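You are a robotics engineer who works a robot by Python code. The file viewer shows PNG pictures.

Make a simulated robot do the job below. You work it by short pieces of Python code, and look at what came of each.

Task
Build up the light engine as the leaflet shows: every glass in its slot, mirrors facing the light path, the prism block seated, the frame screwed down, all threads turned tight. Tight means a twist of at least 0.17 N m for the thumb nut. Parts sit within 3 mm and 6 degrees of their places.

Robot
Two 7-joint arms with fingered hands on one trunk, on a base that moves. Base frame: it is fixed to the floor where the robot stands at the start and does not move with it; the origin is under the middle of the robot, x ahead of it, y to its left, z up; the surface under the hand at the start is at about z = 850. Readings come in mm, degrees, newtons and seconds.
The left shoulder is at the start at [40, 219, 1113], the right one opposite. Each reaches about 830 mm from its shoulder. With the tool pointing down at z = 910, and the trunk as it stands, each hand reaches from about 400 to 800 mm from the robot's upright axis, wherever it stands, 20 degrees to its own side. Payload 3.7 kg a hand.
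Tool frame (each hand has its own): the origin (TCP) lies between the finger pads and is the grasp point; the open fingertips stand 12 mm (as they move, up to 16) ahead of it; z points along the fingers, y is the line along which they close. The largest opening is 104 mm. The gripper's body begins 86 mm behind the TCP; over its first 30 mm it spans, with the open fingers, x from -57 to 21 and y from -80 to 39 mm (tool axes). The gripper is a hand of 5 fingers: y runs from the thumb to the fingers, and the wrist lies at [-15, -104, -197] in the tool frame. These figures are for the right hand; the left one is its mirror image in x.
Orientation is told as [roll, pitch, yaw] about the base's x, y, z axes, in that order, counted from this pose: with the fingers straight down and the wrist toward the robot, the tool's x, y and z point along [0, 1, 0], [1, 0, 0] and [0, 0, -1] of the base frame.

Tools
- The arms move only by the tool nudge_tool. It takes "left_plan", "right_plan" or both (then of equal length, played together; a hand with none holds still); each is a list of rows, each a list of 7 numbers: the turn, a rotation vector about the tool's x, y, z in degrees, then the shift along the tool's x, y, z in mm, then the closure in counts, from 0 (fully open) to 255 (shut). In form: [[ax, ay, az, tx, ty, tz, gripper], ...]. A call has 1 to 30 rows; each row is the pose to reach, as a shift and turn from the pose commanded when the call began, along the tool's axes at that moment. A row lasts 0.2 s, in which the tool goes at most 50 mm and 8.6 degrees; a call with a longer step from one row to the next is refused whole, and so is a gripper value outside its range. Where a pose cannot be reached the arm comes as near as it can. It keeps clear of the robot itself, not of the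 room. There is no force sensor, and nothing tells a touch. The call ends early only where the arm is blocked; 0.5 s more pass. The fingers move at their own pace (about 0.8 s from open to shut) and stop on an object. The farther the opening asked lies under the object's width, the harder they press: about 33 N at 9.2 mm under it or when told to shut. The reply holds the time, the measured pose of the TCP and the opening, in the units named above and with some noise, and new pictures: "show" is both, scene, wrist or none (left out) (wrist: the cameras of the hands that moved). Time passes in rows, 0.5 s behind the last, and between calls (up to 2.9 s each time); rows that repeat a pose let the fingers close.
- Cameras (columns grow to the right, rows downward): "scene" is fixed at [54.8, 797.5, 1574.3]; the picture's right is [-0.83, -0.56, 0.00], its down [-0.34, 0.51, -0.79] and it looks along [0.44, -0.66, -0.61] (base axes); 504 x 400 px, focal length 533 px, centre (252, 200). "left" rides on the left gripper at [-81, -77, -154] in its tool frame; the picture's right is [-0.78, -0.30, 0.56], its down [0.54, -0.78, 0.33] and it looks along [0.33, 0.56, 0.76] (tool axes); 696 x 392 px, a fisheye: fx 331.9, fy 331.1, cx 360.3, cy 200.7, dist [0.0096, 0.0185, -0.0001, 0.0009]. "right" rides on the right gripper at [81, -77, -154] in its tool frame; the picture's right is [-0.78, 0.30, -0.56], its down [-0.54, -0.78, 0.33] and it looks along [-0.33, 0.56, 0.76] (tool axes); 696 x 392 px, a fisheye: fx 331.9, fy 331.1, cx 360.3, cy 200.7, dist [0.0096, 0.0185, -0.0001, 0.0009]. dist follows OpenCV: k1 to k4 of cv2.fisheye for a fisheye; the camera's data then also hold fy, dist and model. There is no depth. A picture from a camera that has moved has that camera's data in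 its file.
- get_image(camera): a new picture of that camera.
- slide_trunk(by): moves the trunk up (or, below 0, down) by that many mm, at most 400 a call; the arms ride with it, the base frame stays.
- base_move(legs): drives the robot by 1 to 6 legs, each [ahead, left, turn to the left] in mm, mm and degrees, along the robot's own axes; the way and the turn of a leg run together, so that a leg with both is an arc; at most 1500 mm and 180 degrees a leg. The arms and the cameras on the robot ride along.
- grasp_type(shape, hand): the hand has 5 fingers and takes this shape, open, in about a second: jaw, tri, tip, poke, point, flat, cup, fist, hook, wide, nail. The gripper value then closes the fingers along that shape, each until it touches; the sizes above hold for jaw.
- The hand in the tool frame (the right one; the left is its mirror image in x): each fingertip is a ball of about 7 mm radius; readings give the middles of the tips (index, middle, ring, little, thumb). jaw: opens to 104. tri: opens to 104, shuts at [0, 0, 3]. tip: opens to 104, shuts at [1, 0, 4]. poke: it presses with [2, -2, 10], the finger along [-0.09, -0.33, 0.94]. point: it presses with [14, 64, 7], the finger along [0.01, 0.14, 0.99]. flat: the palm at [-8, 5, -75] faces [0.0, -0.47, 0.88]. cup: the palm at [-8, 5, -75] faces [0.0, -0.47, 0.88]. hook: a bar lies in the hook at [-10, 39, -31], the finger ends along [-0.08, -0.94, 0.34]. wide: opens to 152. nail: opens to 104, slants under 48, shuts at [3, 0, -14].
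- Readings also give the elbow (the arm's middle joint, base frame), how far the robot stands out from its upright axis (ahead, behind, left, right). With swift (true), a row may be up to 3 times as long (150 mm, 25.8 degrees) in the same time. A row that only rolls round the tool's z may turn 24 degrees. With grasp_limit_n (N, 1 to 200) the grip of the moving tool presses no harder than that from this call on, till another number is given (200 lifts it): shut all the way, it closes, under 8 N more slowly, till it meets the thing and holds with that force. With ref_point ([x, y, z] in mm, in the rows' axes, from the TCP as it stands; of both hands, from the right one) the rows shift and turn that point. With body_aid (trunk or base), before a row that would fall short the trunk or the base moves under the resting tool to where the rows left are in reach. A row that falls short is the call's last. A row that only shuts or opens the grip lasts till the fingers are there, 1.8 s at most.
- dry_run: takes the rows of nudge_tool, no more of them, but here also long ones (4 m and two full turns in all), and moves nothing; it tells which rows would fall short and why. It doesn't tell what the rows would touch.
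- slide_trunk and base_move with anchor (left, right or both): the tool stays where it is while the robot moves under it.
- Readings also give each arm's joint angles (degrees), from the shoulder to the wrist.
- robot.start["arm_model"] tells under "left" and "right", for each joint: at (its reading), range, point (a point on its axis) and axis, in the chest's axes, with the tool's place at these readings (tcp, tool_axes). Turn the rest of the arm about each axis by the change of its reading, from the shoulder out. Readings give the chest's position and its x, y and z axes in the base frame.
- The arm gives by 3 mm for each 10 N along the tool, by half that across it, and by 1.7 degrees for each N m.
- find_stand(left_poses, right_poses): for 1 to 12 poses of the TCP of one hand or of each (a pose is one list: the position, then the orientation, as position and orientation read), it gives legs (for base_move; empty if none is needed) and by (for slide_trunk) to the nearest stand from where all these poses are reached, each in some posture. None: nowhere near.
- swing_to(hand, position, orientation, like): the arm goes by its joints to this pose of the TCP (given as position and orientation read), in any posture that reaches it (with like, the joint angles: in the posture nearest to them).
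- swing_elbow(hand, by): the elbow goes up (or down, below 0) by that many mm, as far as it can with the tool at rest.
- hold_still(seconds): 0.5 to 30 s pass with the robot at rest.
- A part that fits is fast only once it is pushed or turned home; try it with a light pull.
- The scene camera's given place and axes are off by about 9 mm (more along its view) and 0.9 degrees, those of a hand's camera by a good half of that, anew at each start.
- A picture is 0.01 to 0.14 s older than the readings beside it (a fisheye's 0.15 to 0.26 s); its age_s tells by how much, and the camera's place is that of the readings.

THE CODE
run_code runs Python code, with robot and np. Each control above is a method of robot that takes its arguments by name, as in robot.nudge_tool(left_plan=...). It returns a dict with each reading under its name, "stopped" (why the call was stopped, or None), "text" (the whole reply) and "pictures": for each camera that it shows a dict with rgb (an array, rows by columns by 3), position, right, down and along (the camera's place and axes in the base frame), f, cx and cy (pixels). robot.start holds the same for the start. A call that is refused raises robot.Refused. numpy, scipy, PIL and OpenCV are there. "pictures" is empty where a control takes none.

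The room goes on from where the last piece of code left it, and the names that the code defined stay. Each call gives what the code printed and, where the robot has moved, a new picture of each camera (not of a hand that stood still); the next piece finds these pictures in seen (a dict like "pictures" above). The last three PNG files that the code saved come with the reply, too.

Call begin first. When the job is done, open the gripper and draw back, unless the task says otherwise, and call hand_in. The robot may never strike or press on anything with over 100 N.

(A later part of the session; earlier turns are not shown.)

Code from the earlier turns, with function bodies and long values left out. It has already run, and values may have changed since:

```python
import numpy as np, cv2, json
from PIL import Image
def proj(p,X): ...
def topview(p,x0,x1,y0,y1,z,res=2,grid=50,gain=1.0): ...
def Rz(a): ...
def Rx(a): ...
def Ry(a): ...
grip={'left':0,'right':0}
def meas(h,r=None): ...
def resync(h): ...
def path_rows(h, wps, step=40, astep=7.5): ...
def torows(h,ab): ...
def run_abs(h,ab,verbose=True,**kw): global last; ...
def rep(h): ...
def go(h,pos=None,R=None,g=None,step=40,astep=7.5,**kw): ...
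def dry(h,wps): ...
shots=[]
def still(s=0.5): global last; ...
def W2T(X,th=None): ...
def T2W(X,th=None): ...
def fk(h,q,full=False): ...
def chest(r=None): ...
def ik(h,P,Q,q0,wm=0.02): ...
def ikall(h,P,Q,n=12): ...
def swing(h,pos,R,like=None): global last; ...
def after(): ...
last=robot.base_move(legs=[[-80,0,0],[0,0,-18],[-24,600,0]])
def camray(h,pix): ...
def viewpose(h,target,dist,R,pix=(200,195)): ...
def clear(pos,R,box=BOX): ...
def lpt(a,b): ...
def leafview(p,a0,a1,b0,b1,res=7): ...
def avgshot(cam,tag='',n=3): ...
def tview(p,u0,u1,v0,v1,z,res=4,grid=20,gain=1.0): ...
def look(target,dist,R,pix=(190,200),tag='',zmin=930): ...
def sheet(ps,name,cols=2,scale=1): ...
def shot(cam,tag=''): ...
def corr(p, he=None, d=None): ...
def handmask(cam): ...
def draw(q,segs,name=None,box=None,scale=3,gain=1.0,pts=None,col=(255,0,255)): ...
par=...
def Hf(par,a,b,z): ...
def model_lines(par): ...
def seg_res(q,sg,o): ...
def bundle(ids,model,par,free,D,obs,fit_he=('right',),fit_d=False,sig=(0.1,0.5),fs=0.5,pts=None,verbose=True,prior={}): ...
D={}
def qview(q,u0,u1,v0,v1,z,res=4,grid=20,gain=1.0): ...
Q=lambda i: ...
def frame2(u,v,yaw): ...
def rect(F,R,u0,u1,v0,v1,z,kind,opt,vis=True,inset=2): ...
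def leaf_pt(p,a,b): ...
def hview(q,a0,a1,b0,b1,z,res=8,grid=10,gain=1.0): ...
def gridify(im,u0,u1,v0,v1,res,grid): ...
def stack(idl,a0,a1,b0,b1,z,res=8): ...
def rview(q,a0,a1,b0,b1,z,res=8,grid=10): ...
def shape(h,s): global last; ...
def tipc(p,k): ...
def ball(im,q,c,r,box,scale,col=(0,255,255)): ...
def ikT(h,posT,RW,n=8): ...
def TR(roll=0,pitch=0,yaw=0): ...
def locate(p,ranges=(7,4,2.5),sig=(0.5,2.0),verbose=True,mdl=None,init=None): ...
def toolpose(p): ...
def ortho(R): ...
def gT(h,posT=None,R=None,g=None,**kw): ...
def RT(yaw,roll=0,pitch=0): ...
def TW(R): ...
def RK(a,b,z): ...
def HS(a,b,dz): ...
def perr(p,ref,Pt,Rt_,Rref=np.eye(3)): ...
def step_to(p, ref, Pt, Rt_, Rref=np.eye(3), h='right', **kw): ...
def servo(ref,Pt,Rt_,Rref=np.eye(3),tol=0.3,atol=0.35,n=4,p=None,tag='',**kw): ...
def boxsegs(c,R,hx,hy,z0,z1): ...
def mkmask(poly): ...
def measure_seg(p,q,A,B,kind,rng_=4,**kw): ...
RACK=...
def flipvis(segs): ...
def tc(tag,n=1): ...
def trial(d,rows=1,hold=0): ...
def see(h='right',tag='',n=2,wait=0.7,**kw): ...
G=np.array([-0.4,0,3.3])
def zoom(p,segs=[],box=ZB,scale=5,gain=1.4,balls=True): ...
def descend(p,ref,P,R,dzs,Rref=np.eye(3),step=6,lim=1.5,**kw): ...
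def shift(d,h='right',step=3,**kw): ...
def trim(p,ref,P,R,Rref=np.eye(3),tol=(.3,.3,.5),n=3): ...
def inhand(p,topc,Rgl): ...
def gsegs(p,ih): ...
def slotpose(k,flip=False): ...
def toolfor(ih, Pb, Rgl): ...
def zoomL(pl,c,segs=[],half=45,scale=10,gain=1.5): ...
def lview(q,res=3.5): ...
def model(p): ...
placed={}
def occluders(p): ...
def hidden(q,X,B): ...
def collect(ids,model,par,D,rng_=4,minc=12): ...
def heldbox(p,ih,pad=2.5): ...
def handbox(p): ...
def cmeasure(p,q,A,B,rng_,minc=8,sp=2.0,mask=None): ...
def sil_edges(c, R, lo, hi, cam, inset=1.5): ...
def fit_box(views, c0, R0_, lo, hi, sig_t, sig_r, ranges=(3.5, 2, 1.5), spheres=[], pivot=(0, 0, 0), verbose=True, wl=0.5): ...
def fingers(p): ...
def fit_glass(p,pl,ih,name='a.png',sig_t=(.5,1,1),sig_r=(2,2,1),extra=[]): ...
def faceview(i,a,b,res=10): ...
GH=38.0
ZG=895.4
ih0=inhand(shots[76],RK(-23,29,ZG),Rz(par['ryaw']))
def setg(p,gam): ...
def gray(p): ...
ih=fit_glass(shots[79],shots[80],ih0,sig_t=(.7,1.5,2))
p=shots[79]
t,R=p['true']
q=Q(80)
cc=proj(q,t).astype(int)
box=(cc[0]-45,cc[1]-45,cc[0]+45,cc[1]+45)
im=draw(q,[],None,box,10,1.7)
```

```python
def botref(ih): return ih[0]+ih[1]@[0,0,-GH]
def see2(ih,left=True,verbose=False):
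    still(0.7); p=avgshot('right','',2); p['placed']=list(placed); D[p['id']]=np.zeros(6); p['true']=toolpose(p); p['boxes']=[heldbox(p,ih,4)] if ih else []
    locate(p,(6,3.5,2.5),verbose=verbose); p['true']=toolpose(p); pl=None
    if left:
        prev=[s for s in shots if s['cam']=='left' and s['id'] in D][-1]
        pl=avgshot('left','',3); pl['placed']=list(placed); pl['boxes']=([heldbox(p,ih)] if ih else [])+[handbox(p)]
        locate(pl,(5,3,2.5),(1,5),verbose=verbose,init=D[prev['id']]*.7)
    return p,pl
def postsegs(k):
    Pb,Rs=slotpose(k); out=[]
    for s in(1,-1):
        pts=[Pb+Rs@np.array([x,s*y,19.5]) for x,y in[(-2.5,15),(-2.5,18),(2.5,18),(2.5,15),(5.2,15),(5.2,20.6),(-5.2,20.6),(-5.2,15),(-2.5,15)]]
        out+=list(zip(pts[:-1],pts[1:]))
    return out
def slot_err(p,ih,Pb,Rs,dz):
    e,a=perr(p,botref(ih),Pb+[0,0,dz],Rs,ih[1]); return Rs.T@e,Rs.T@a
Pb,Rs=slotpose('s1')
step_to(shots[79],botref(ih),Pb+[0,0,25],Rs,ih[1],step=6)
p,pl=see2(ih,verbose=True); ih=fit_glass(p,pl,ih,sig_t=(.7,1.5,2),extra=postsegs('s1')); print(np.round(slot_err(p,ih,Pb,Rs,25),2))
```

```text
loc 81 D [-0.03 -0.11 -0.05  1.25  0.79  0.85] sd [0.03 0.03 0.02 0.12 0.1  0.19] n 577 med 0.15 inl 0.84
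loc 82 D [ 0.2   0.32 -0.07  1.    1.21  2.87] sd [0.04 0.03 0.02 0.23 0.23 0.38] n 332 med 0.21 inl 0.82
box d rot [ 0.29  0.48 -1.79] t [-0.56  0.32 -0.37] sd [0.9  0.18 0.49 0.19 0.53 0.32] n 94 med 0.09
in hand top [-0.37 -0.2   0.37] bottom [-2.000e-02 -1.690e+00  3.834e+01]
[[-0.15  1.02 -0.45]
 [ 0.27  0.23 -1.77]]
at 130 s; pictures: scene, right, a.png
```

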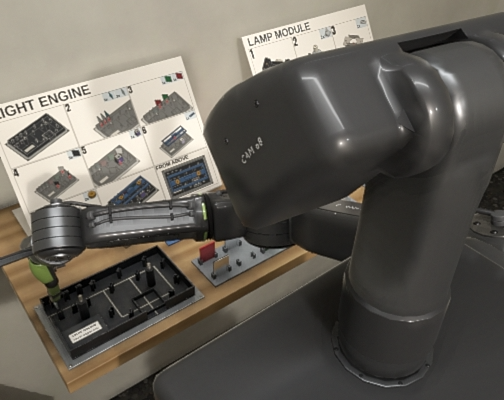

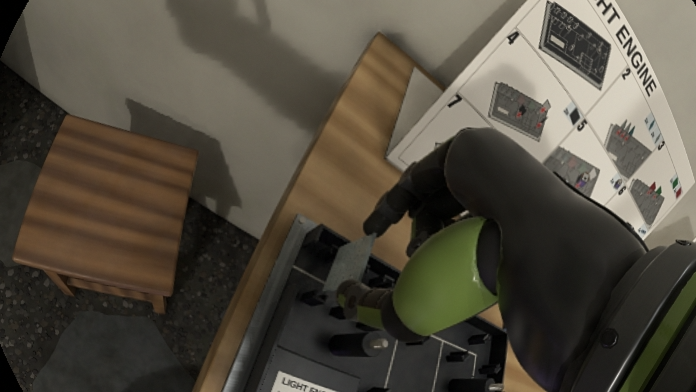

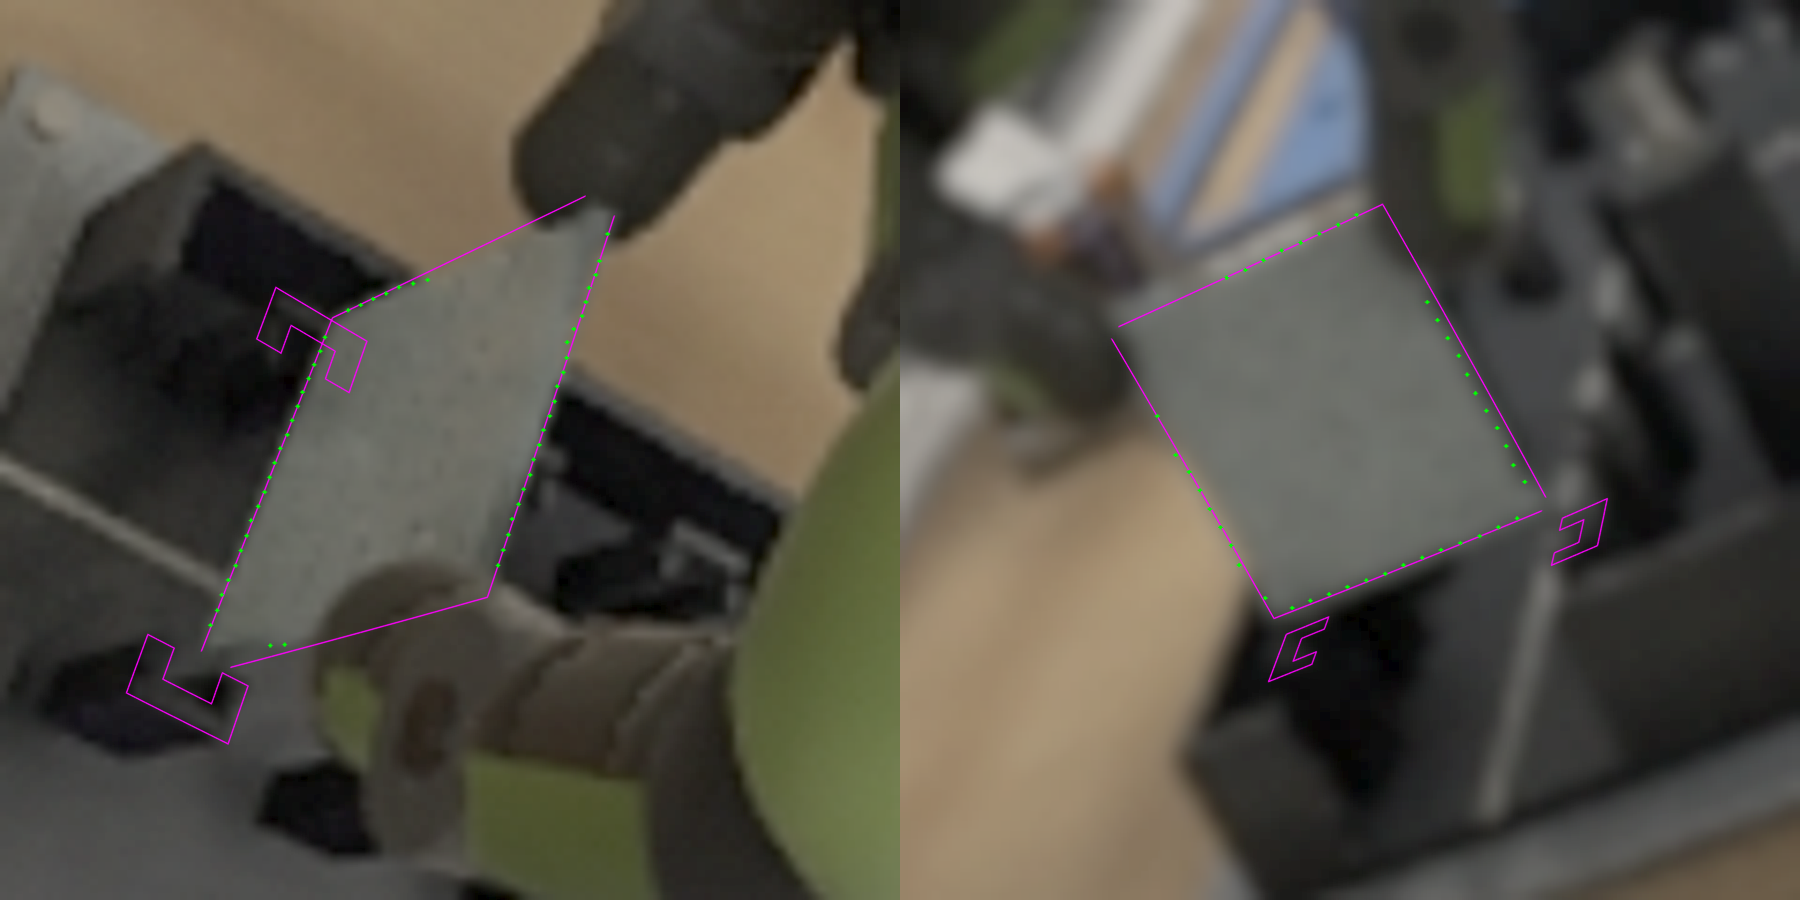

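```python
import io,contextlib
def quiet(f,*a,**k):
    with contextlib.redirect_stdout(io.StringIO()): return f(*a,**k)
def obs_glass(ih,k,left=True,name=None,**kw):
    p,pl=see2(ih,left); ih=quiet(fit_glass,p,pl,ih,name,extra=postsegs(k) if k else [],**kw); return p,pl,ih
def status(p,ih,Pb,Rs,tag=''):
    e,a=slot_err(p,ih,Pb,Rs,0); T=p['tips']
    print(tag,p['id'],'bottom xyz',e.round(2),'ang',a.round(1),'| top in hand',ih[0].round(1),'open',p['open'],T[0],T[4]); return e,a
def insert(ih,k,flip,p,zs,left=True,tol=(.6,.7),rot=True):
    Pb,Rs=slotpose(k,flip); e,a=slot_err(p,ih,Pb,Rs,0); z0=ih[0][2]; pl=None
    for z in zs:
        if rot and e[2]>21.5 and (abs(a[2])>1.0 or np.abs(a[:2]).max()>1.5):
            step_to(p,botref(ih),Pb+[0,0,max(z,23)],Rs,ih[1],step=4)
        else:
            d=-e*np.array([1,1,0])*(1 if e[2]>18 else .6); d[2]=np.clip(z-e[2],-2.8,2.8); shift(Rs@d)
        p,pl,ih=obs_glass(ih,k,left,'a.png',sig_t=(.7,1,1)); e,a=status(p,ih,Pb,Rs,'z%g'%z)
        if ih[0][2]<z0-1.8 or np.abs(a).max()>4.5: print('HALT: glass pushed'); return p,pl,ih,False
    return p,pl,ih,True
p,pl,ih,ok=insert(ih,'s1',False,p,[23.5,22,21])
```

```text
z23.5 83 bottom xyz [ 0.52  0.3  23.38] ang [-0.9 -0.4  0.7] | top in hand [-0.8  0.7  0.2] open 30.5 [0.2, 20.8, 4.9] [-0.9, -23.8, 3.1]
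z22 85 bottom xyz [ 0.05  0.22 21.69] ang [-1.  -0.4  0.6] | top in hand [-0.8  0.8  0.2] open 30.5 [0.2, 20.8, 4.9] [-0.9, -23.8, 3.1]
z21 87 bottom xyz [8.600e-01 1.000e-02 2.125e+01] ang [-1.2 -0.4  0.3] | top in hand [-0.8  1.   0.3] open 30.5 [0.2, 20.8, 4.9] [-0.9, -23.8, 3.1]
at 135 s; pictures: scene, right, a.png
```

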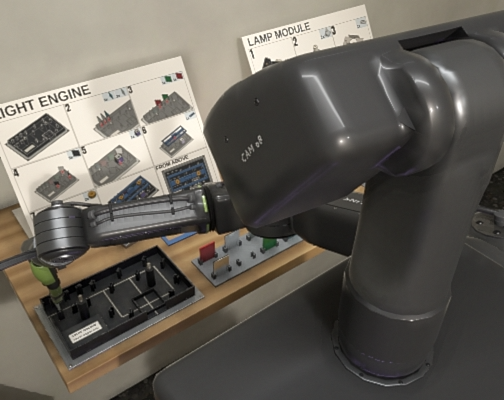

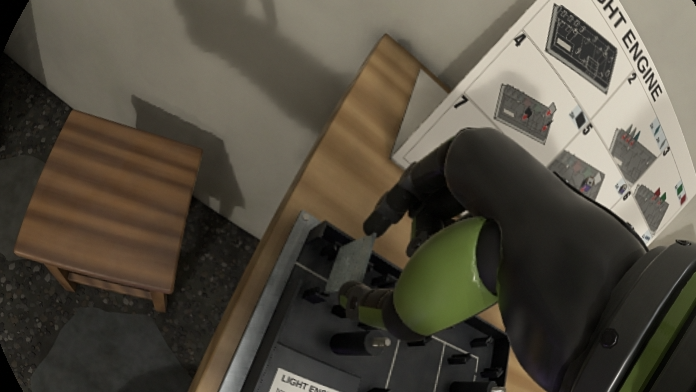

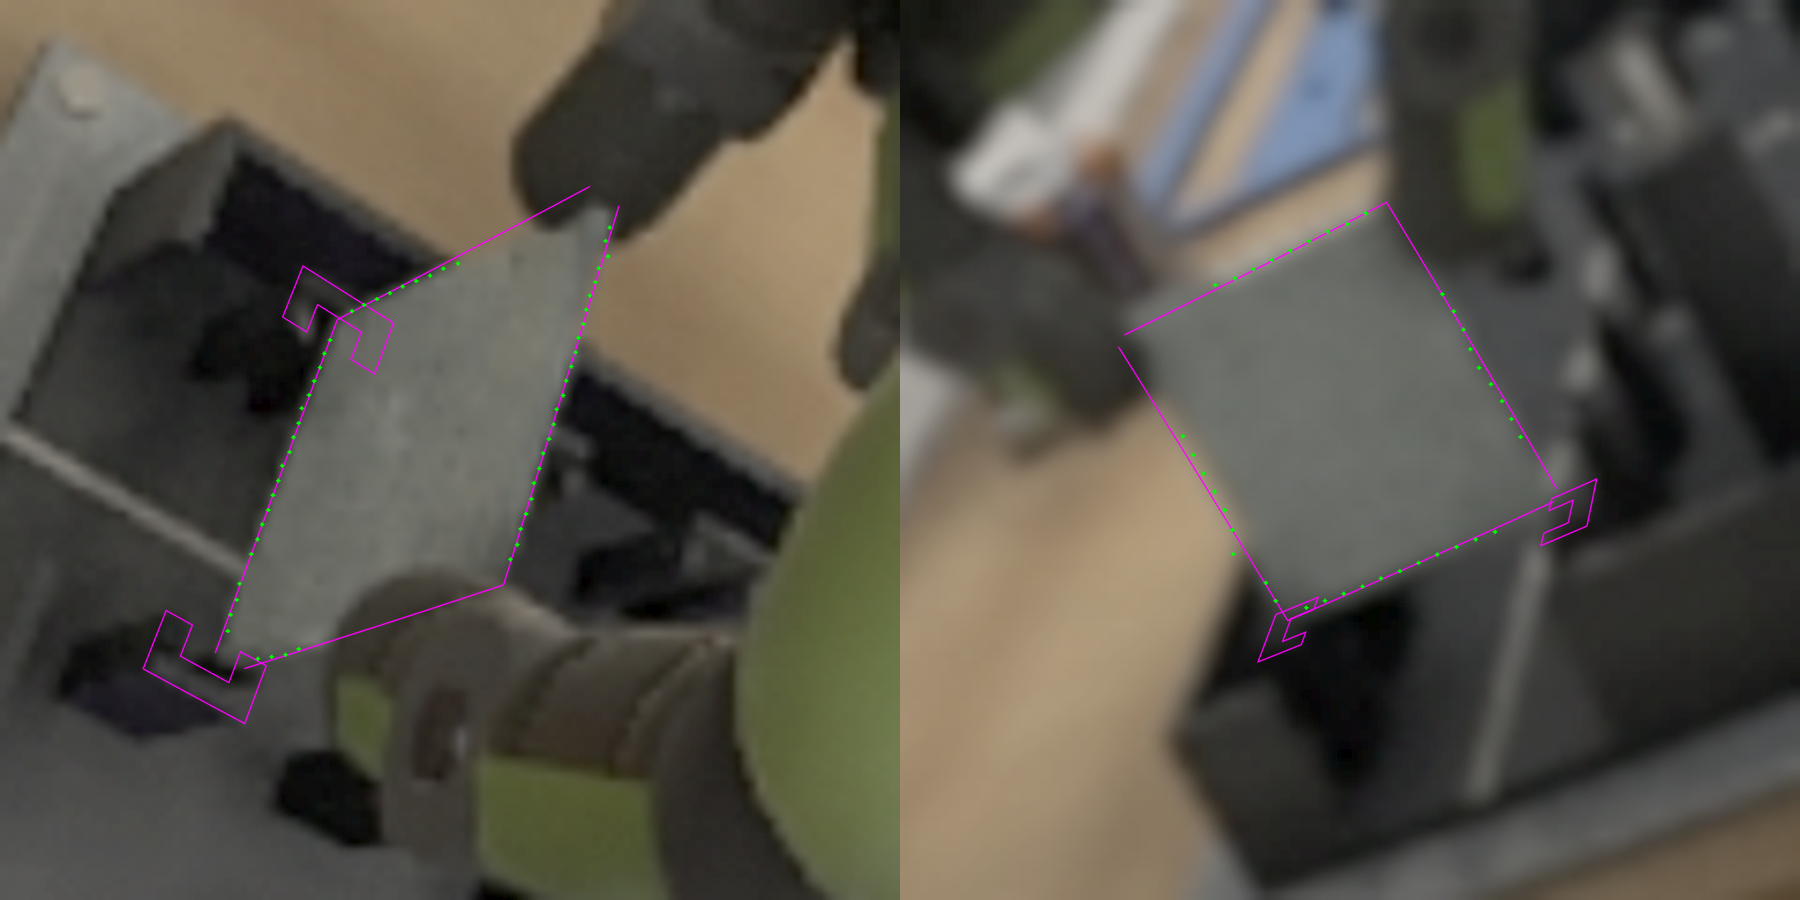

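```python
p,pl,ih,ok=insert(ih,'s1',False,p,[20.7,18.5,16,13.5],rot=False)
```

```text
z20.7 89 bottom xyz [-0.36 -0.75 19.8 ] ang [-1.3 -0.4  0.4] | top in hand [-0.8  1.   0.3] open 30.5 [0.2, 20.8, 4.9] [-0.9, -23.8, 3.1]
z18.5 91 bottom xyz [-0.02 -0.21 18.81] ang [-1.2 -0.3  0.5] | top in hand [-0.9  1.   0.4] open 30.5 [0.2, 20.8, 4.9] [-0.9, -23.8, 3.1]
z16 93 bottom xyz [-1.000e-02 -1.100e-01  1.653e+01] ang [-1.5 -0.8  0.1] | top in hand [-0.9  0.7  0.3] open 30.5 [0.2, 20.8, 4.9] [-0.9, -23.8, 3.1]
z13.5 95 bottom xyz [ 0.   -0.24 13.1 ] ang [-1.5 -0.   0.1] | top in hand [-0.9  0.6  0.4] open 30.5 [0.2, 20.8, 4.9] [-0.9, -23.8, 3.1]
at 140 s; pictures: scene, right, a.png
```

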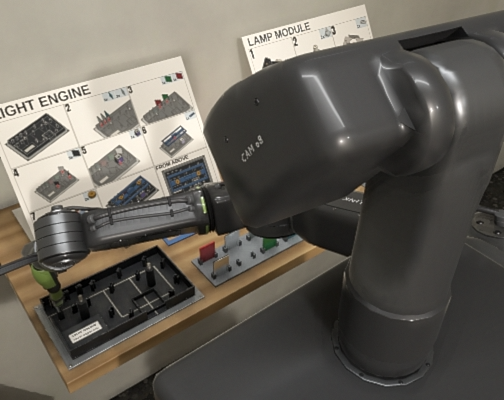

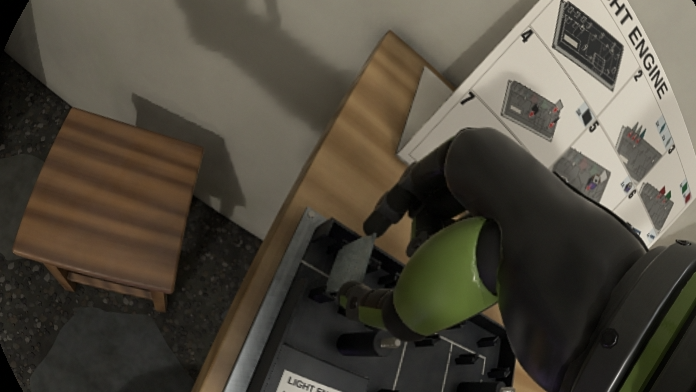

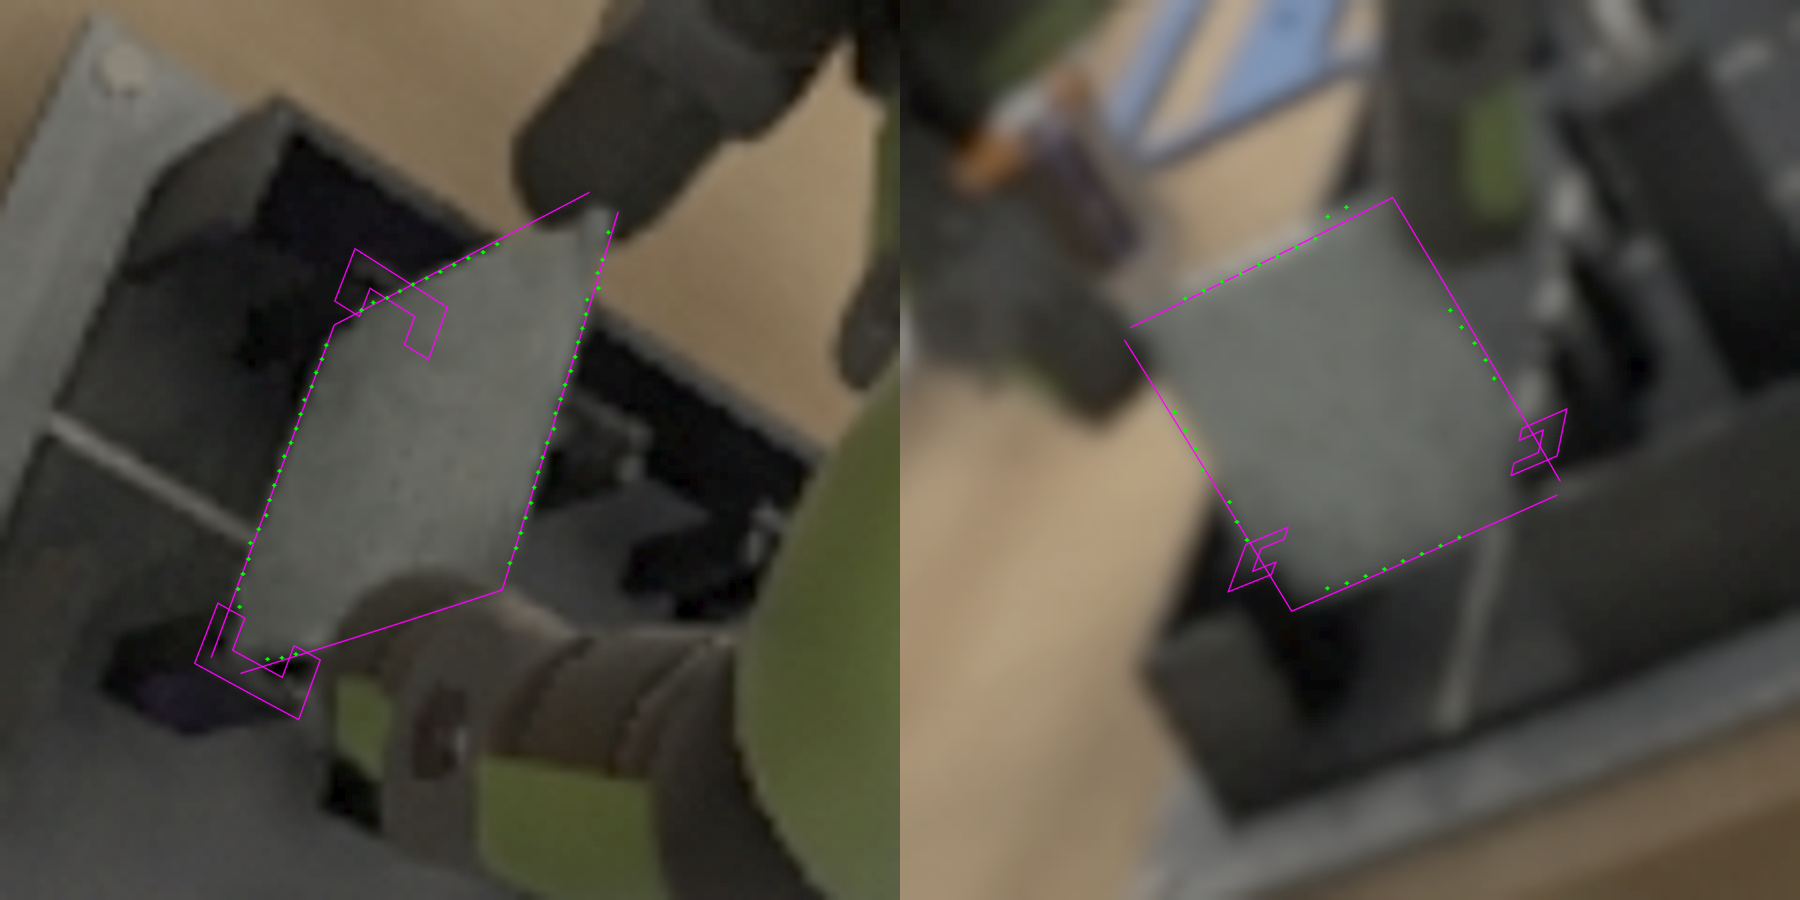

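```python
p,pl,ih,ok=insert(ih,'s1',False,p,[10.5,8,5.5,3,1,-0.5],rot=False)
```

```text
z10.5 97 bottom xyz [-0.   -0.7  11.02] ang [-2.3 -0.8  0.1] | top in hand [-0.8  0.3  0.1] open 30.5 [0.2, 20.8, 4.9] [-0.9, -23.8, 3.1]
z8 99 bottom xyz [-0.06 -0.67  7.54] ang [-2.1  0.1  0.1] | top in hand [-0.8  0.3 -0. ] open 30.5 [0.2, 20.8, 4.9] [-0.9, -23.8, 3.1]
z5.5 101 bottom xyz [-0.16 -1.46  6.83] ang [-3.2 -1.1 -0.5] | top in hand [-0.3 -0.  -0.5] open 30.7 [0.2, 20.8, 4.9] [0.4, -24.3, 3.2]
z3 103 bottom xyz [-0.19 -2.1   4.15] ang [-4.1 -2.2 -1.4] | top in hand [ 0.1 -0.3 -1. ] open 30.6 [0.2, 20.8, 4.9] [0.4, -24.3, 3.2]
z1 105 bottom xyz [-0.17 -2.06  2.75] ang [-4.5 -2.1 -1.6] | top in hand [ 0.2 -1.  -1.4] open 30.3 [-0.4, 19.9, 4.7] [-0.1, -25.3, 3.2]
z-0.5 107 bottom xyz [-0.04 -2.12  2.57] ang [-5.  -2.7 -2. ] | top in hand [ 0.1 -1.5 -2.4] open 31.3 [-0.4, 18.5, 3.5] [-0.1, -25.3, 3.2]
HALT: glass pushed
at 147 s; pictures: scene, right, a.png
```

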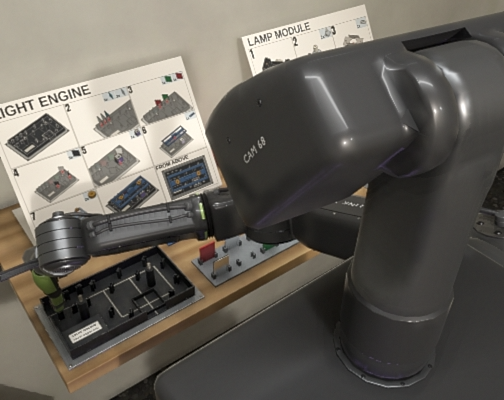

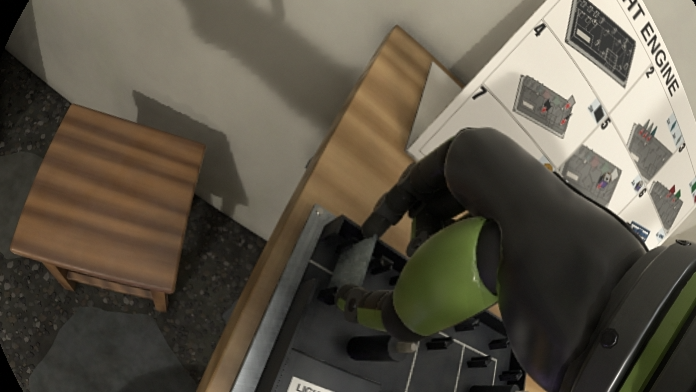

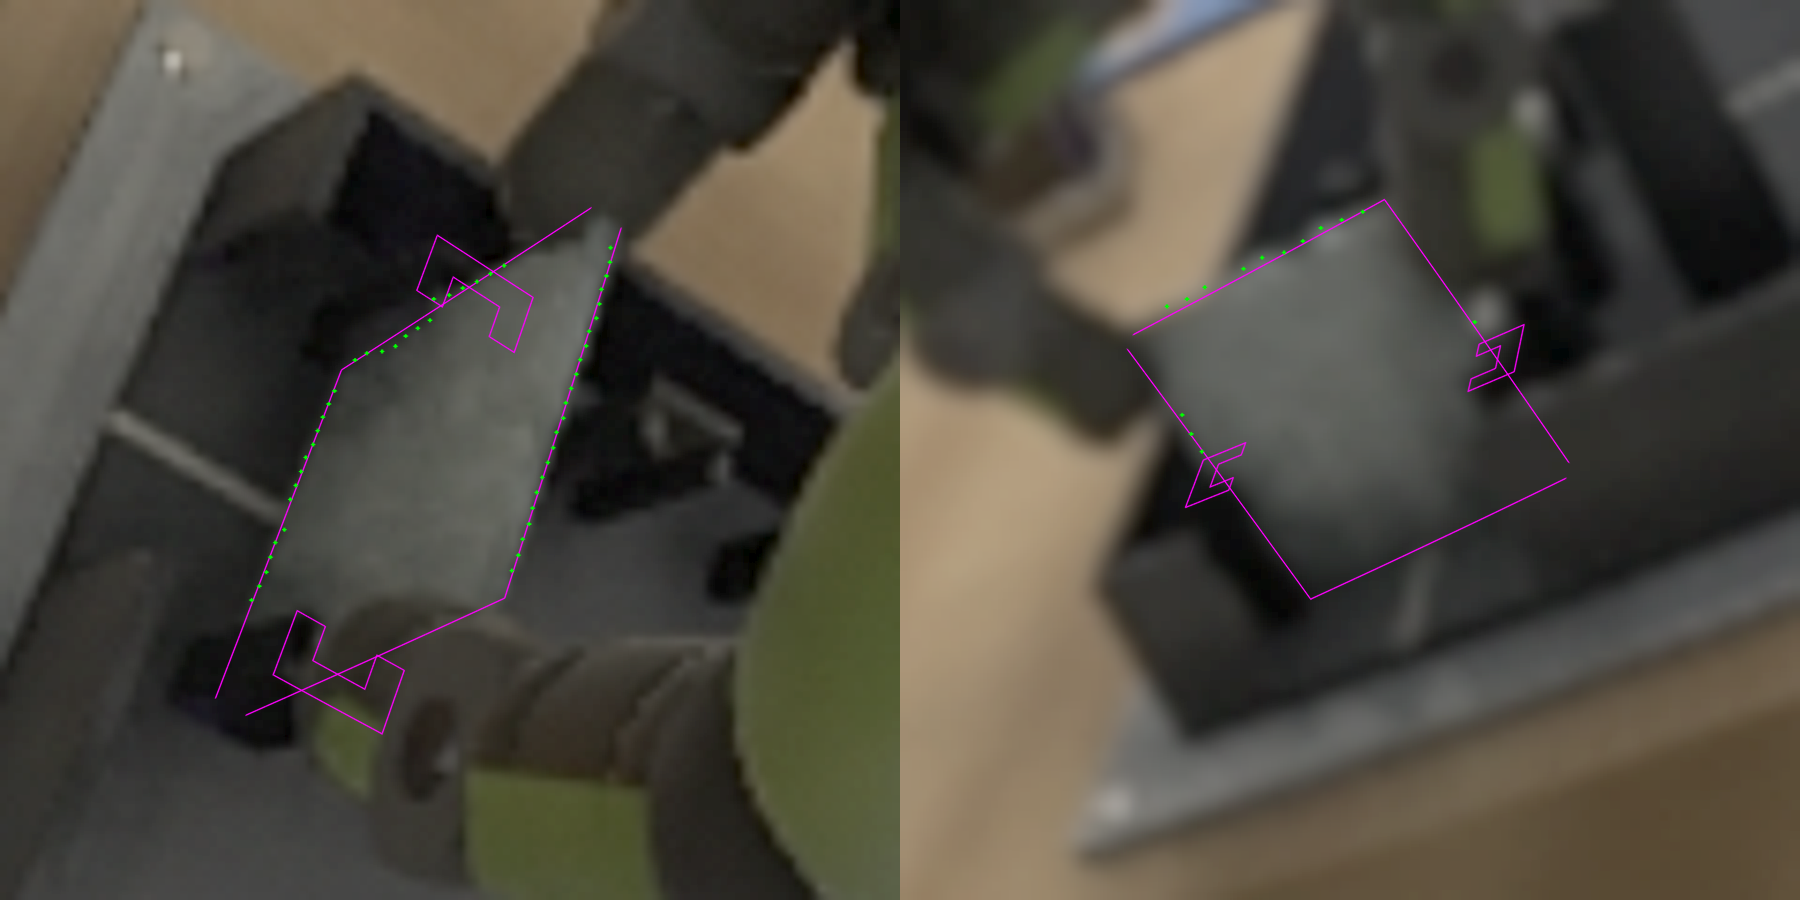

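```python
shift([-1.5,0,0.5]); go('right',g=158); still(.3); print(last['right_opening'],last['right_fingertips'])
placed['s1']='arr1'
for k in range(4): shift([0,0,3])
shift([0,0,25],step=8)
p,pl=see2(None,verbose=True)
def check_placed(k,views,name='a.png',dz0=0):
    Pb,Rs=slotpose(k)
    hb=[(Pb+Rs@[0,s*18,10],Rs,np.array([5.7,3.6,10.5])) for s in(1,-1)]
    for v in views: v['hide']=hb+occluders({'placed':[j for j in placed if j!=k]})+([handbox(views[0])] if v['cam']=='left' and False else [])
    c,R,pts=fit_box(views,Pb+[0,0,GH+dz0],Rs,(-1.5,-16.8,-GH),(1.5,16.8,0),np.array([.5,.5,3]),np.array([1,1,1]),spheres=fingers(views[0]),pivot=(0,0,-20))
    print(k,'top',(Rs.T@(c-Pb)).round(2),'bottom',(Rs.T@(c+R@[0,0,-GH]-Pb)).round(2))
    ims=[]
    for v in views:
        q=Q(v['id']); cc=proj(q,c-[0,0,20]).astype(int); h=55 if v['cam']=='right' else 45
        ims.append(draw(q,[(c+R@A,c+R@B) for A,B in sil_edges(c,R,(-1.5,-16.8,-GH),(1.5,16.8,0),q['position'],0)],None,(cc[0]-h,cc[1]-h,cc[0]+h,cc[1]+h),450/h,1.6,pts[v['id']]))
    sheet(ims,name,len(ims))
check_placed('s1',[p,pl],dz0=1)
```

```text
right t 149.0 pos [666.9 484.8 894.8] ori [-0.3, -2.3, -17.4] open 40.0 err [-0.9 -0.3  0.8] [ 0.  -0.  -0.2]
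Traceback (most recent call last):
  File "code57", line 2, in <module>
    shift([-1.5,0,0.5]); go('right',g=158); still(.3); print(last['right_opening'],last['right_fingertips'])
                                            ~~~~~^^^^
  File "code4", line 59, in still
    last=robot.hold_still(seconds=s); return last
Refused: 0.3 is not a number from 0.5 to 30
at 149 s; pictures: scene, right
```

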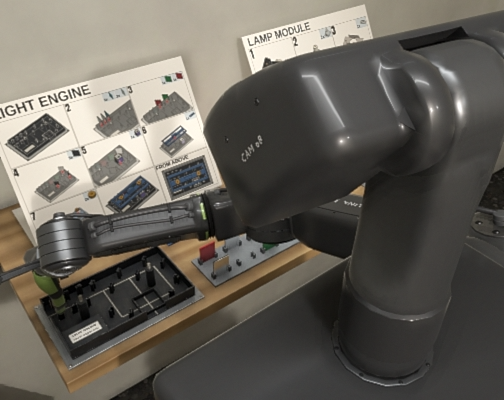

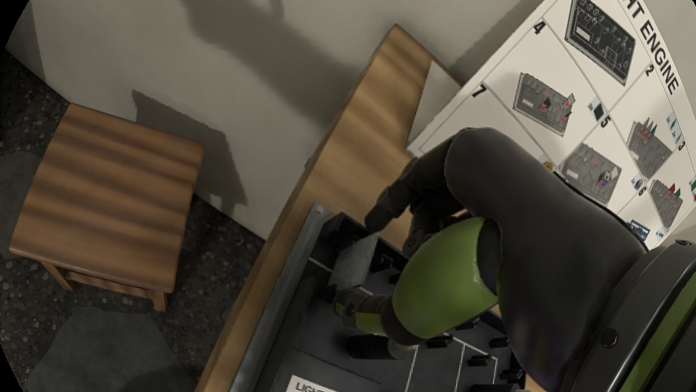

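```python
placed['s1']='arr1'
for k in range(4): shift([0,0,3])
shift([0,0,25],step=8)
p,pl=see2(None,verbose=True)
def posthide(k):
    Pb,Rs=slotpose(k); return [(Pb+Rs@[0,s*17.6,10],Rs,np.array([5.9,3.9,10.7])) for s in(1,-1)]
def hidden0(q,X,B):
    out=np.zeros(len(X),bool); c=q['position']
    for ctr,R,h in B:
        o=(c-ctr)@R; d=(X-c)@R; d=np.where(np.abs(d)<1e-9,1e-9,d)
        t1=(-h-o)/d; t2=(h-o)/d; tn=np.minimum(t1,t2).max(1); tf=np.maximum(t1,t2).min(1)
        out|=(tn<tf)&(tn>0)&(tn<1.03)
    return out
import inspect
GW=16.8
def check_placed(k,views,name='a.png',dz0=0):
    Pb,Rs=slotpose(k)
    for v in views: v['hide']=posthide(k)+occluders({'placed':[j for j in placed if j!=k]})
    c,R,pts=fit_box(views,Pb+[0,0,GH+dz0],Rs,(-1.5,-GW,-GH),(1.5,GW,0),np.array([.5,.5,3]),np.array([1,1,1]),spheres=fingers(views[0]),pivot=(0,0,-20))
    print(k,'top',(Rs.T@(c-Pb)).round(2),'bottom',(Rs.T@(c+R@[0,0,-GH]-Pb)).round(2))
    ims=[]
    for v in views:
        q=Q(v['id']); cc=proj(q,c-[0,0,20]).astype(int); h=55 if v['cam']=='right' else 45
        ims.append(draw(q,[(c+R@A,c+R@B) for A,B in sil_edges(c,R,(-1.5,-GW,-GH),(1.5,GW,0),q['position'],0)],None,(cc[0]-h,cc[1]-h,cc[0]+h,cc[1]+h),450/h,1.6,pts[v['id']]))
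    sheet(ims,name,len(ims))
check_placed('s1',[p,pl],dz0=1)
```

```text
loc 109 D [-0.02 -0.03 -0.08  0.48 -0.26 -0.15] sd [0.03 0.03 0.02 0.12 0.1  0.18] n 638 med 0.16 inl 0.85
loc 110 D [ 0.25  0.33 -0.02  0.29  1.24  3.99] sd [0.04 0.03 0.02 0.23 0.22 0.38] n 349 med 0.2 inl 0.82
box d rot [-0.35 -0.17 -0.49] t [-0.05 -0.01  0.75] sd [0.69 0.23 0.37 0.22 0.28 0.54] n 69 med 0.09
s1 top [-0.11  0.11 39.75] bottom [-0.   -0.12  1.75]
at 153 s; pictures: scene, right, a.png
```

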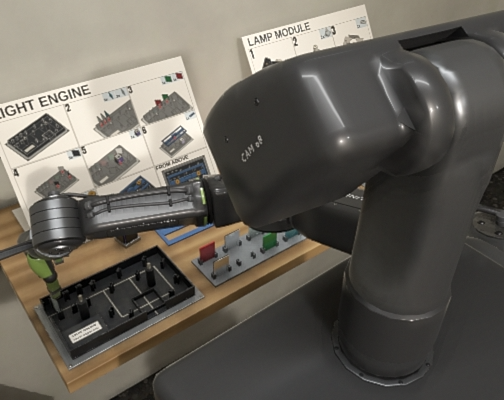

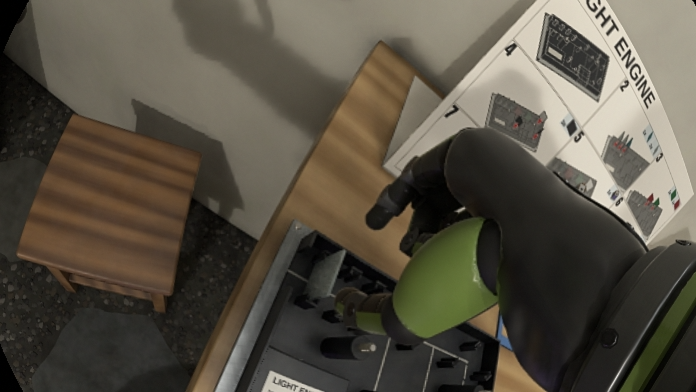

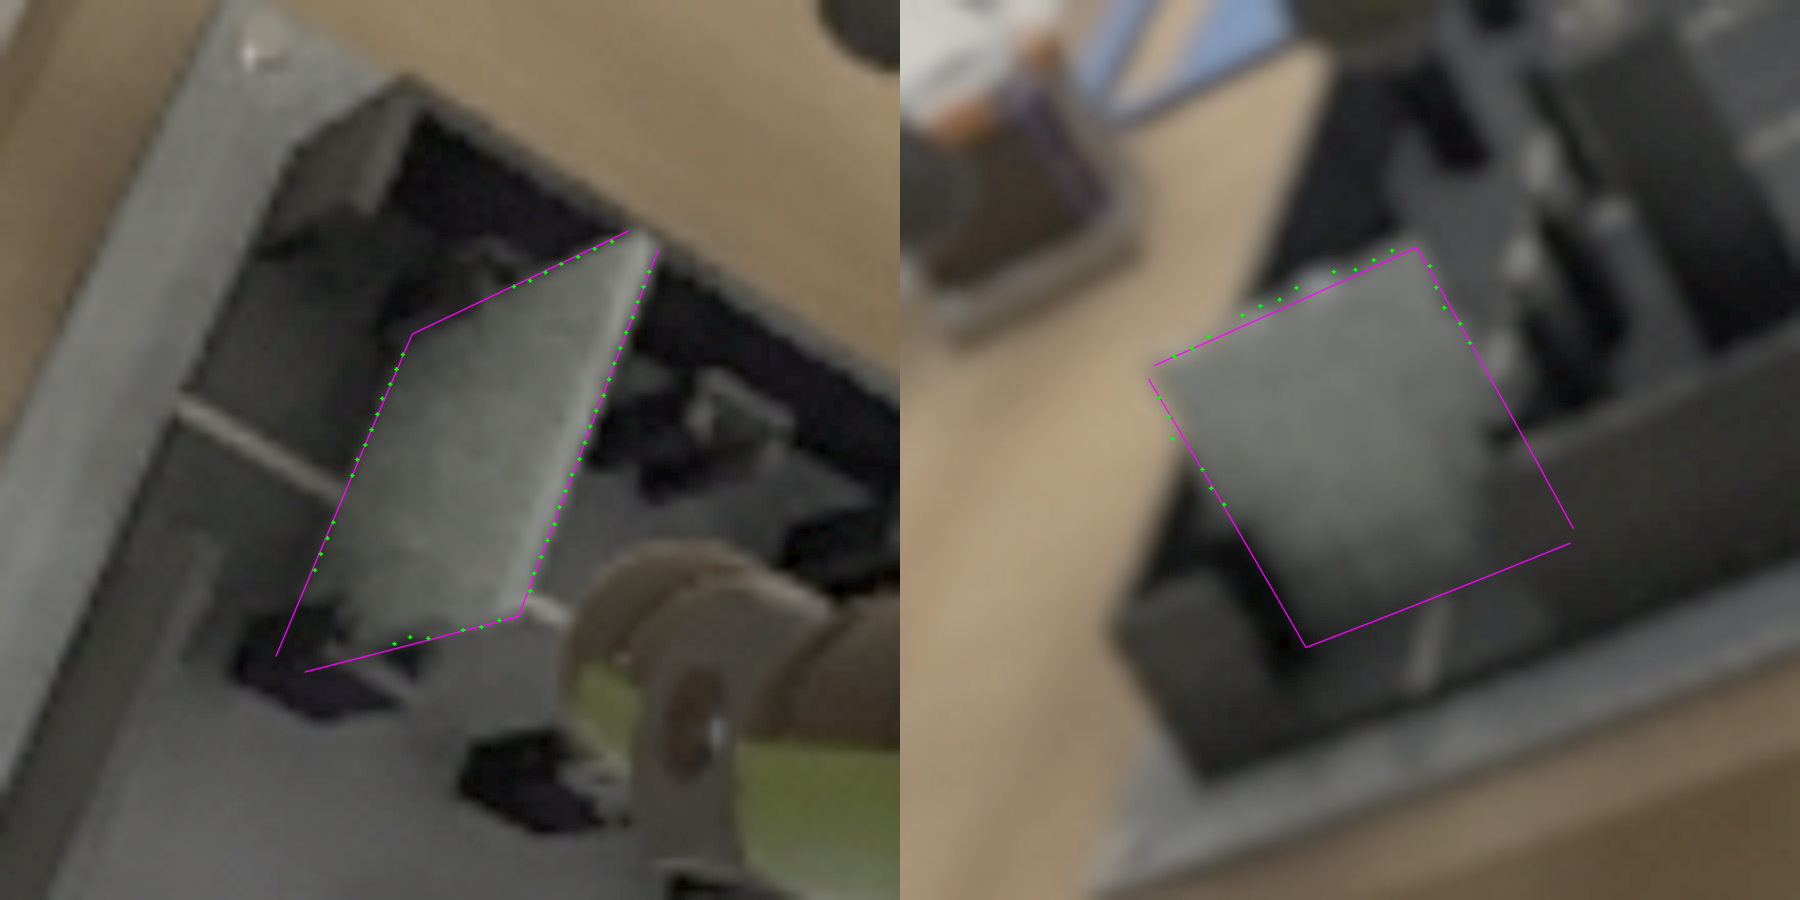

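```python
def fit_box_hidden_patch(): pass
go('right',g=225); still(); print(last['right_opening'],last['right_fingertips'])
Pb,Rs=slotpose('s1'); TIPREF=np.array([-0.4,0,9.8]); R0t=RT(par['hyaw'])
p,_=see2(None,False); step_to(p,TIPREF,Pb+[0,0,47],R0t,step=8)
p,_=see2(None,False); print(perr(p,TIPREF,Pb+[0,0,47],R0t))
for z in(44,41.5,39.5,37.5):
    e,a=perr(p,TIPREF,Pb+[0,0,z],R0t); 
    if z<40: e=np.array([0,0,2.0])
    shift(-e); p,pl=see2(None,z<40); print(z,perr(p,TIPREF,Pb,R0t)[0].round(2),p['tips'][0],p['tips'][4])
    if z<40: check_placed('s1',[p,pl],dz0=1)
```

```text
right t 154.8 pos [667.5 484.9 930.3] ori [-0.3, -2.3, -17.4] open 10.1 err [-0.3 -0.2 -0.7] [ 0.  -0.  -0.2]
9.9 [[0.7, 13.4, 5.7], [-8.6, -2.7, -46.6], [-25.1, -6.7, -56.1], [-35.4, -8.0, -61.8], [1.1, -13.2, 3.2]]
(array([0.10103329, 0.44730039, 0.03958956]), array([0.19050287, 0.1553507 , 0.07840976]))
44 [ 0.19 -0.1  44.72] [0.7, 13.4, 5.7] [1.1, -13.2, 3.2]
41.5 [-0.6  -0.11 42.05] [1.5, 13.0, 3.9] [0.4, -13.8, 3.4]
39.5 [ 0.46  0.55 42.36] [1.0, 11.4, 3.6] [0.4, -13.8, 3.4]
box d rot [-0.26  0.09 -0.5 ] t [-0.    0.06  0.93] sd [0.82 0.29 0.45 0.27 0.28 0.6 ] n 48 med 0.13
s1 top [3.000e-02 1.500e-01 3.993e+01] bottom [-0.03 -0.02  1.93]
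37.5 [ 0.45  0.16 42.17] [-0.2, 13.5, 4.1] [0.4, -13.8, 3.4]
box d rot [-0.15  0.57 -0.66] t [0.27 0.07 0.77] sd [0.81 0.27 0.45 0.24 0.27 0.52] n 51 med 0.09
s1 top [ 0.47  0.12 39.77] bottom [0.09 0.03 1.77]
at 163 s; pictures: scene, right, a.png
```

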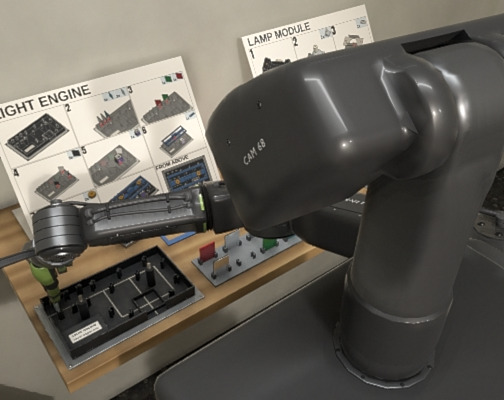

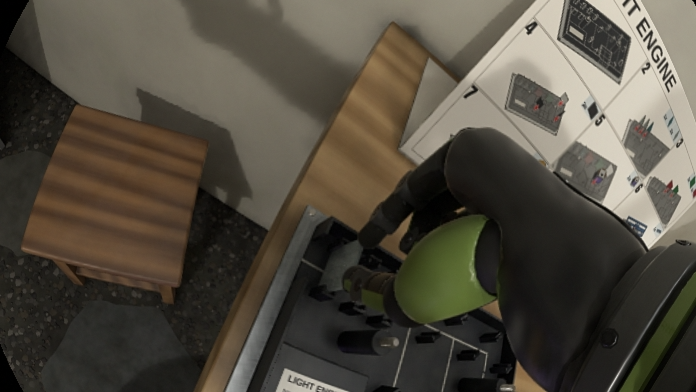

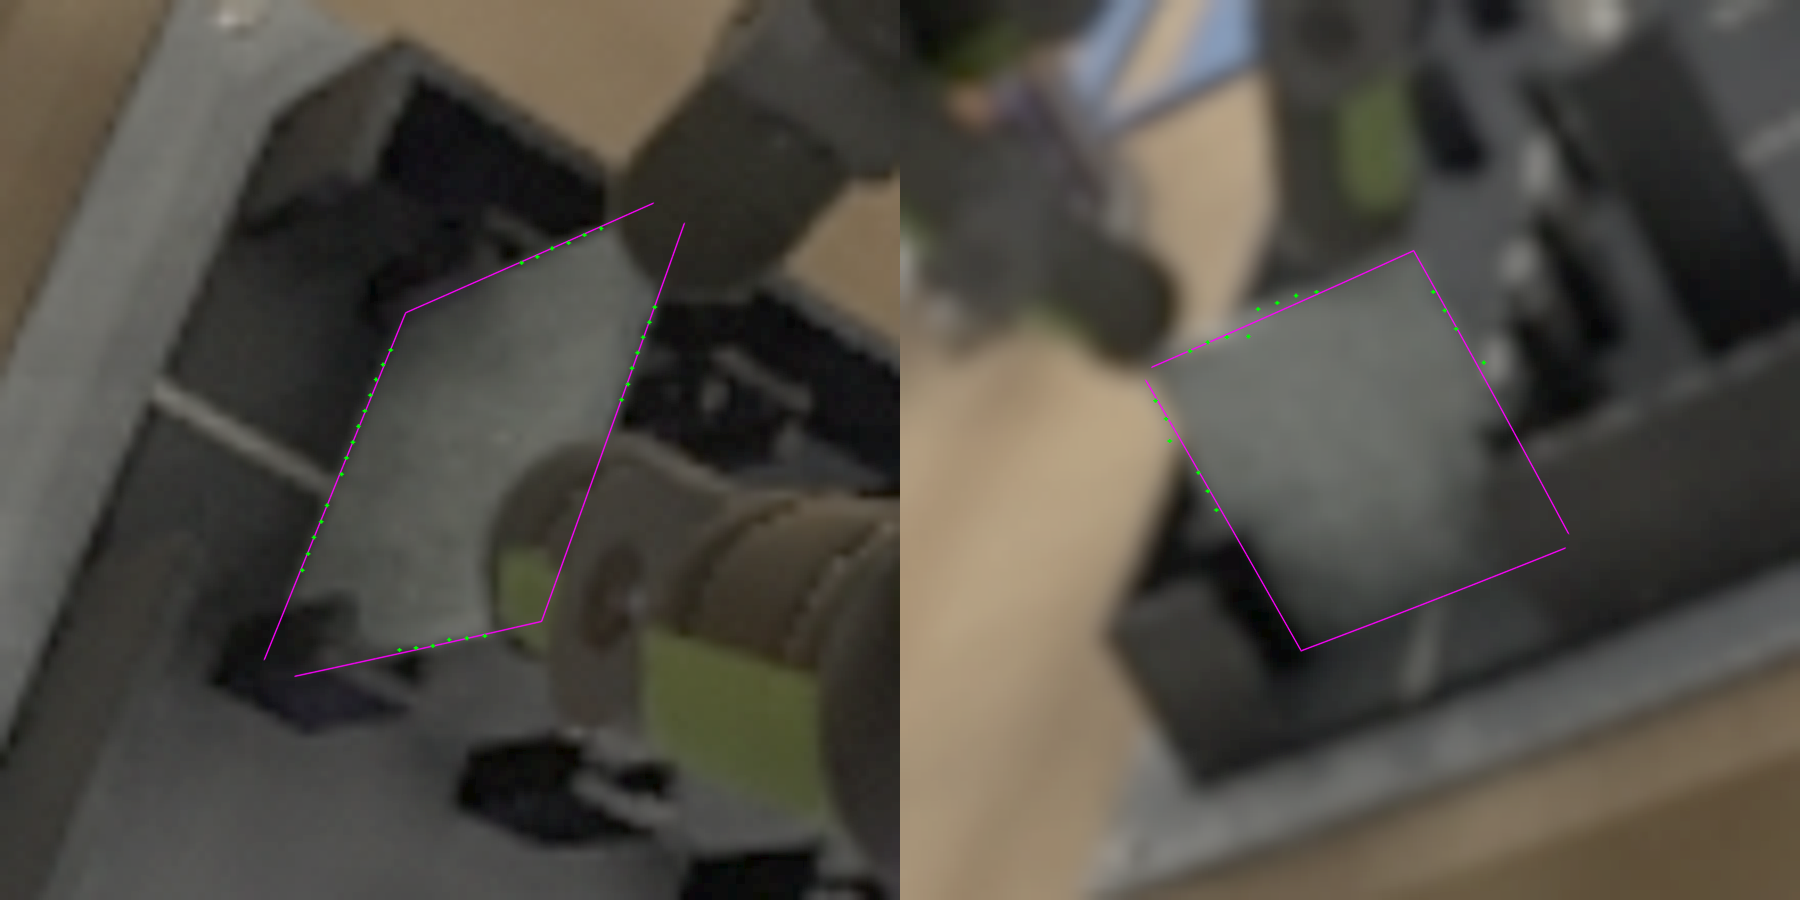

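```python
shift([0,0,12],step=3); shift([0,0,45],step=12)
SEAT=1.8; GW=16.7
def fit_glass(p,pl,ih,name='a.png',sig_t=(.5,1,1),sig_r=(2,2,1),extra=[]):
    t,R=p['true']; views=[p]+([pl] if pl else []); lo,hi=(-1.5,-GW,-GH),(1.5,GW,0)
    c,Rg,pts=fit_box(views,t+R@ih[0],R@ih[1],lo,hi,np.array(sig_t),np.array(sig_r),spheres=fingers(p),pivot=(0,0,-6))
    ih2=inhand(p,c,Rg); print('in hand top',ih2[0].round(2),'bottom',(ih2[0]+ih2[1]@[0,0,-GH]).round(2))
    sg=[(c+Rg@A,c+Rg@B) for A,B in sil_edges(c,Rg,lo,hi,Q(p['id'])['position'],0)]
    ims=[draw(Q(p['id']),sg+extra,None,(295,205,415,325),7.5,1.5,pts[p['id']])]
    if pl:
        q=Q(pl['id']); cc=proj(q,c-[0,0,25]).astype(int); sg=[(c+Rg@A,c+Rg@B) for A,B in sil_edges(c,Rg,lo,hi,q['position'],0)]
        ims.append(draw(q,sg+extra,None,(cc[0]-45,cc[1]-45,cc[0]+45,cc[1]+45),10,1.5,pts[pl['id']]))
    if name: sheet(ims,name,len(ims))
    return ih2
def obs_glass(ih,k,left=True,name=None,**kw):
    p,pl=see2(ih,left)
    for v in(p,pl):
        if v is not None: v['hide']=(posthide(k) if k else [])+occluders({'placed':list(placed)})
    ih=quiet(fit_glass,p,pl,ih,name,extra=postsegs(k) if k else [],**kw); return p,pl,ih
def sr(): return see2(None,False)[0]
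def approach(name,yaw,depth):
    a,b=RACK[name]; gp=RK(a,b,ZG-depth); Rg=RT(yaw+par['ryaw'])
    ab=path_rows('right',[(T2W(gp+[0,0,85]),TW(Rg),grip['right'])],30,7); run_abs('right',ab); print(last['right_joint angles'])
    go('right',g=159,verbose=False)
    p=sr(); step_to(p,G,gp+[0,0,depth+16],Rg,step=12); p=sr(); e,an=perr(p,G,gp+[0,0,depth+16],Rg); print(' hover',e.round(2),an.round(2),p['open'],p['tips'][0],p['tips'][4])
    return p,gp,Rg
def lower(p,gp,Rg,ref=None,st=2.9,lim=1.3):
    ref=G if ref is None else ref
    for k in range(12):
        e,an=perr(p,ref,gp,Rg)
        if e[2]<0.45 and np.abs(e[:2]).max()<.5: break
        d=-e*[.8,.8,1]; d[2]=max(d[2],-2*st) if np.abs(e[:2]).max()<lim else 0
        n=int(np.ceil(max(abs(d[2]),1e-3)/st))
        for j in range(n): shift(d/n)
        p=sr(); e,an=perr(p,ref,gp,Rg); print(' lower',p['id'],e.round(2),an.round(2))
    return p
def rackbox(name): 
    a,b=RACK[name]; return boxsegs(RK(a,b,ZG),Rz(par['ryaw']),1.5,GW,0,-GH)
p,gp,Rg=approach('arr2',90,6.5)
Image.fromarray(zoom(p,rackbox('arr2'))).save('a.png')
```

```text
right t 169.1 pos [498.8 125.2 973. ] ori [0.2, 0.1, 71.3] open 11.4 err [ 0.8  1.  -0.9] [-0.   0.2 -0.2]
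[75.8, 48.9, -69.4, 64.3, 113.2, -85.4, -75.9]
 hover [ 0.17 -0.32  0.97] [-0.33 -0.2   0.17] 36.1 [-0.3, 26.3, 3.9] [0.5, -28.7, 3.2]
at 173 s; pictures: scene, right, a.png
```

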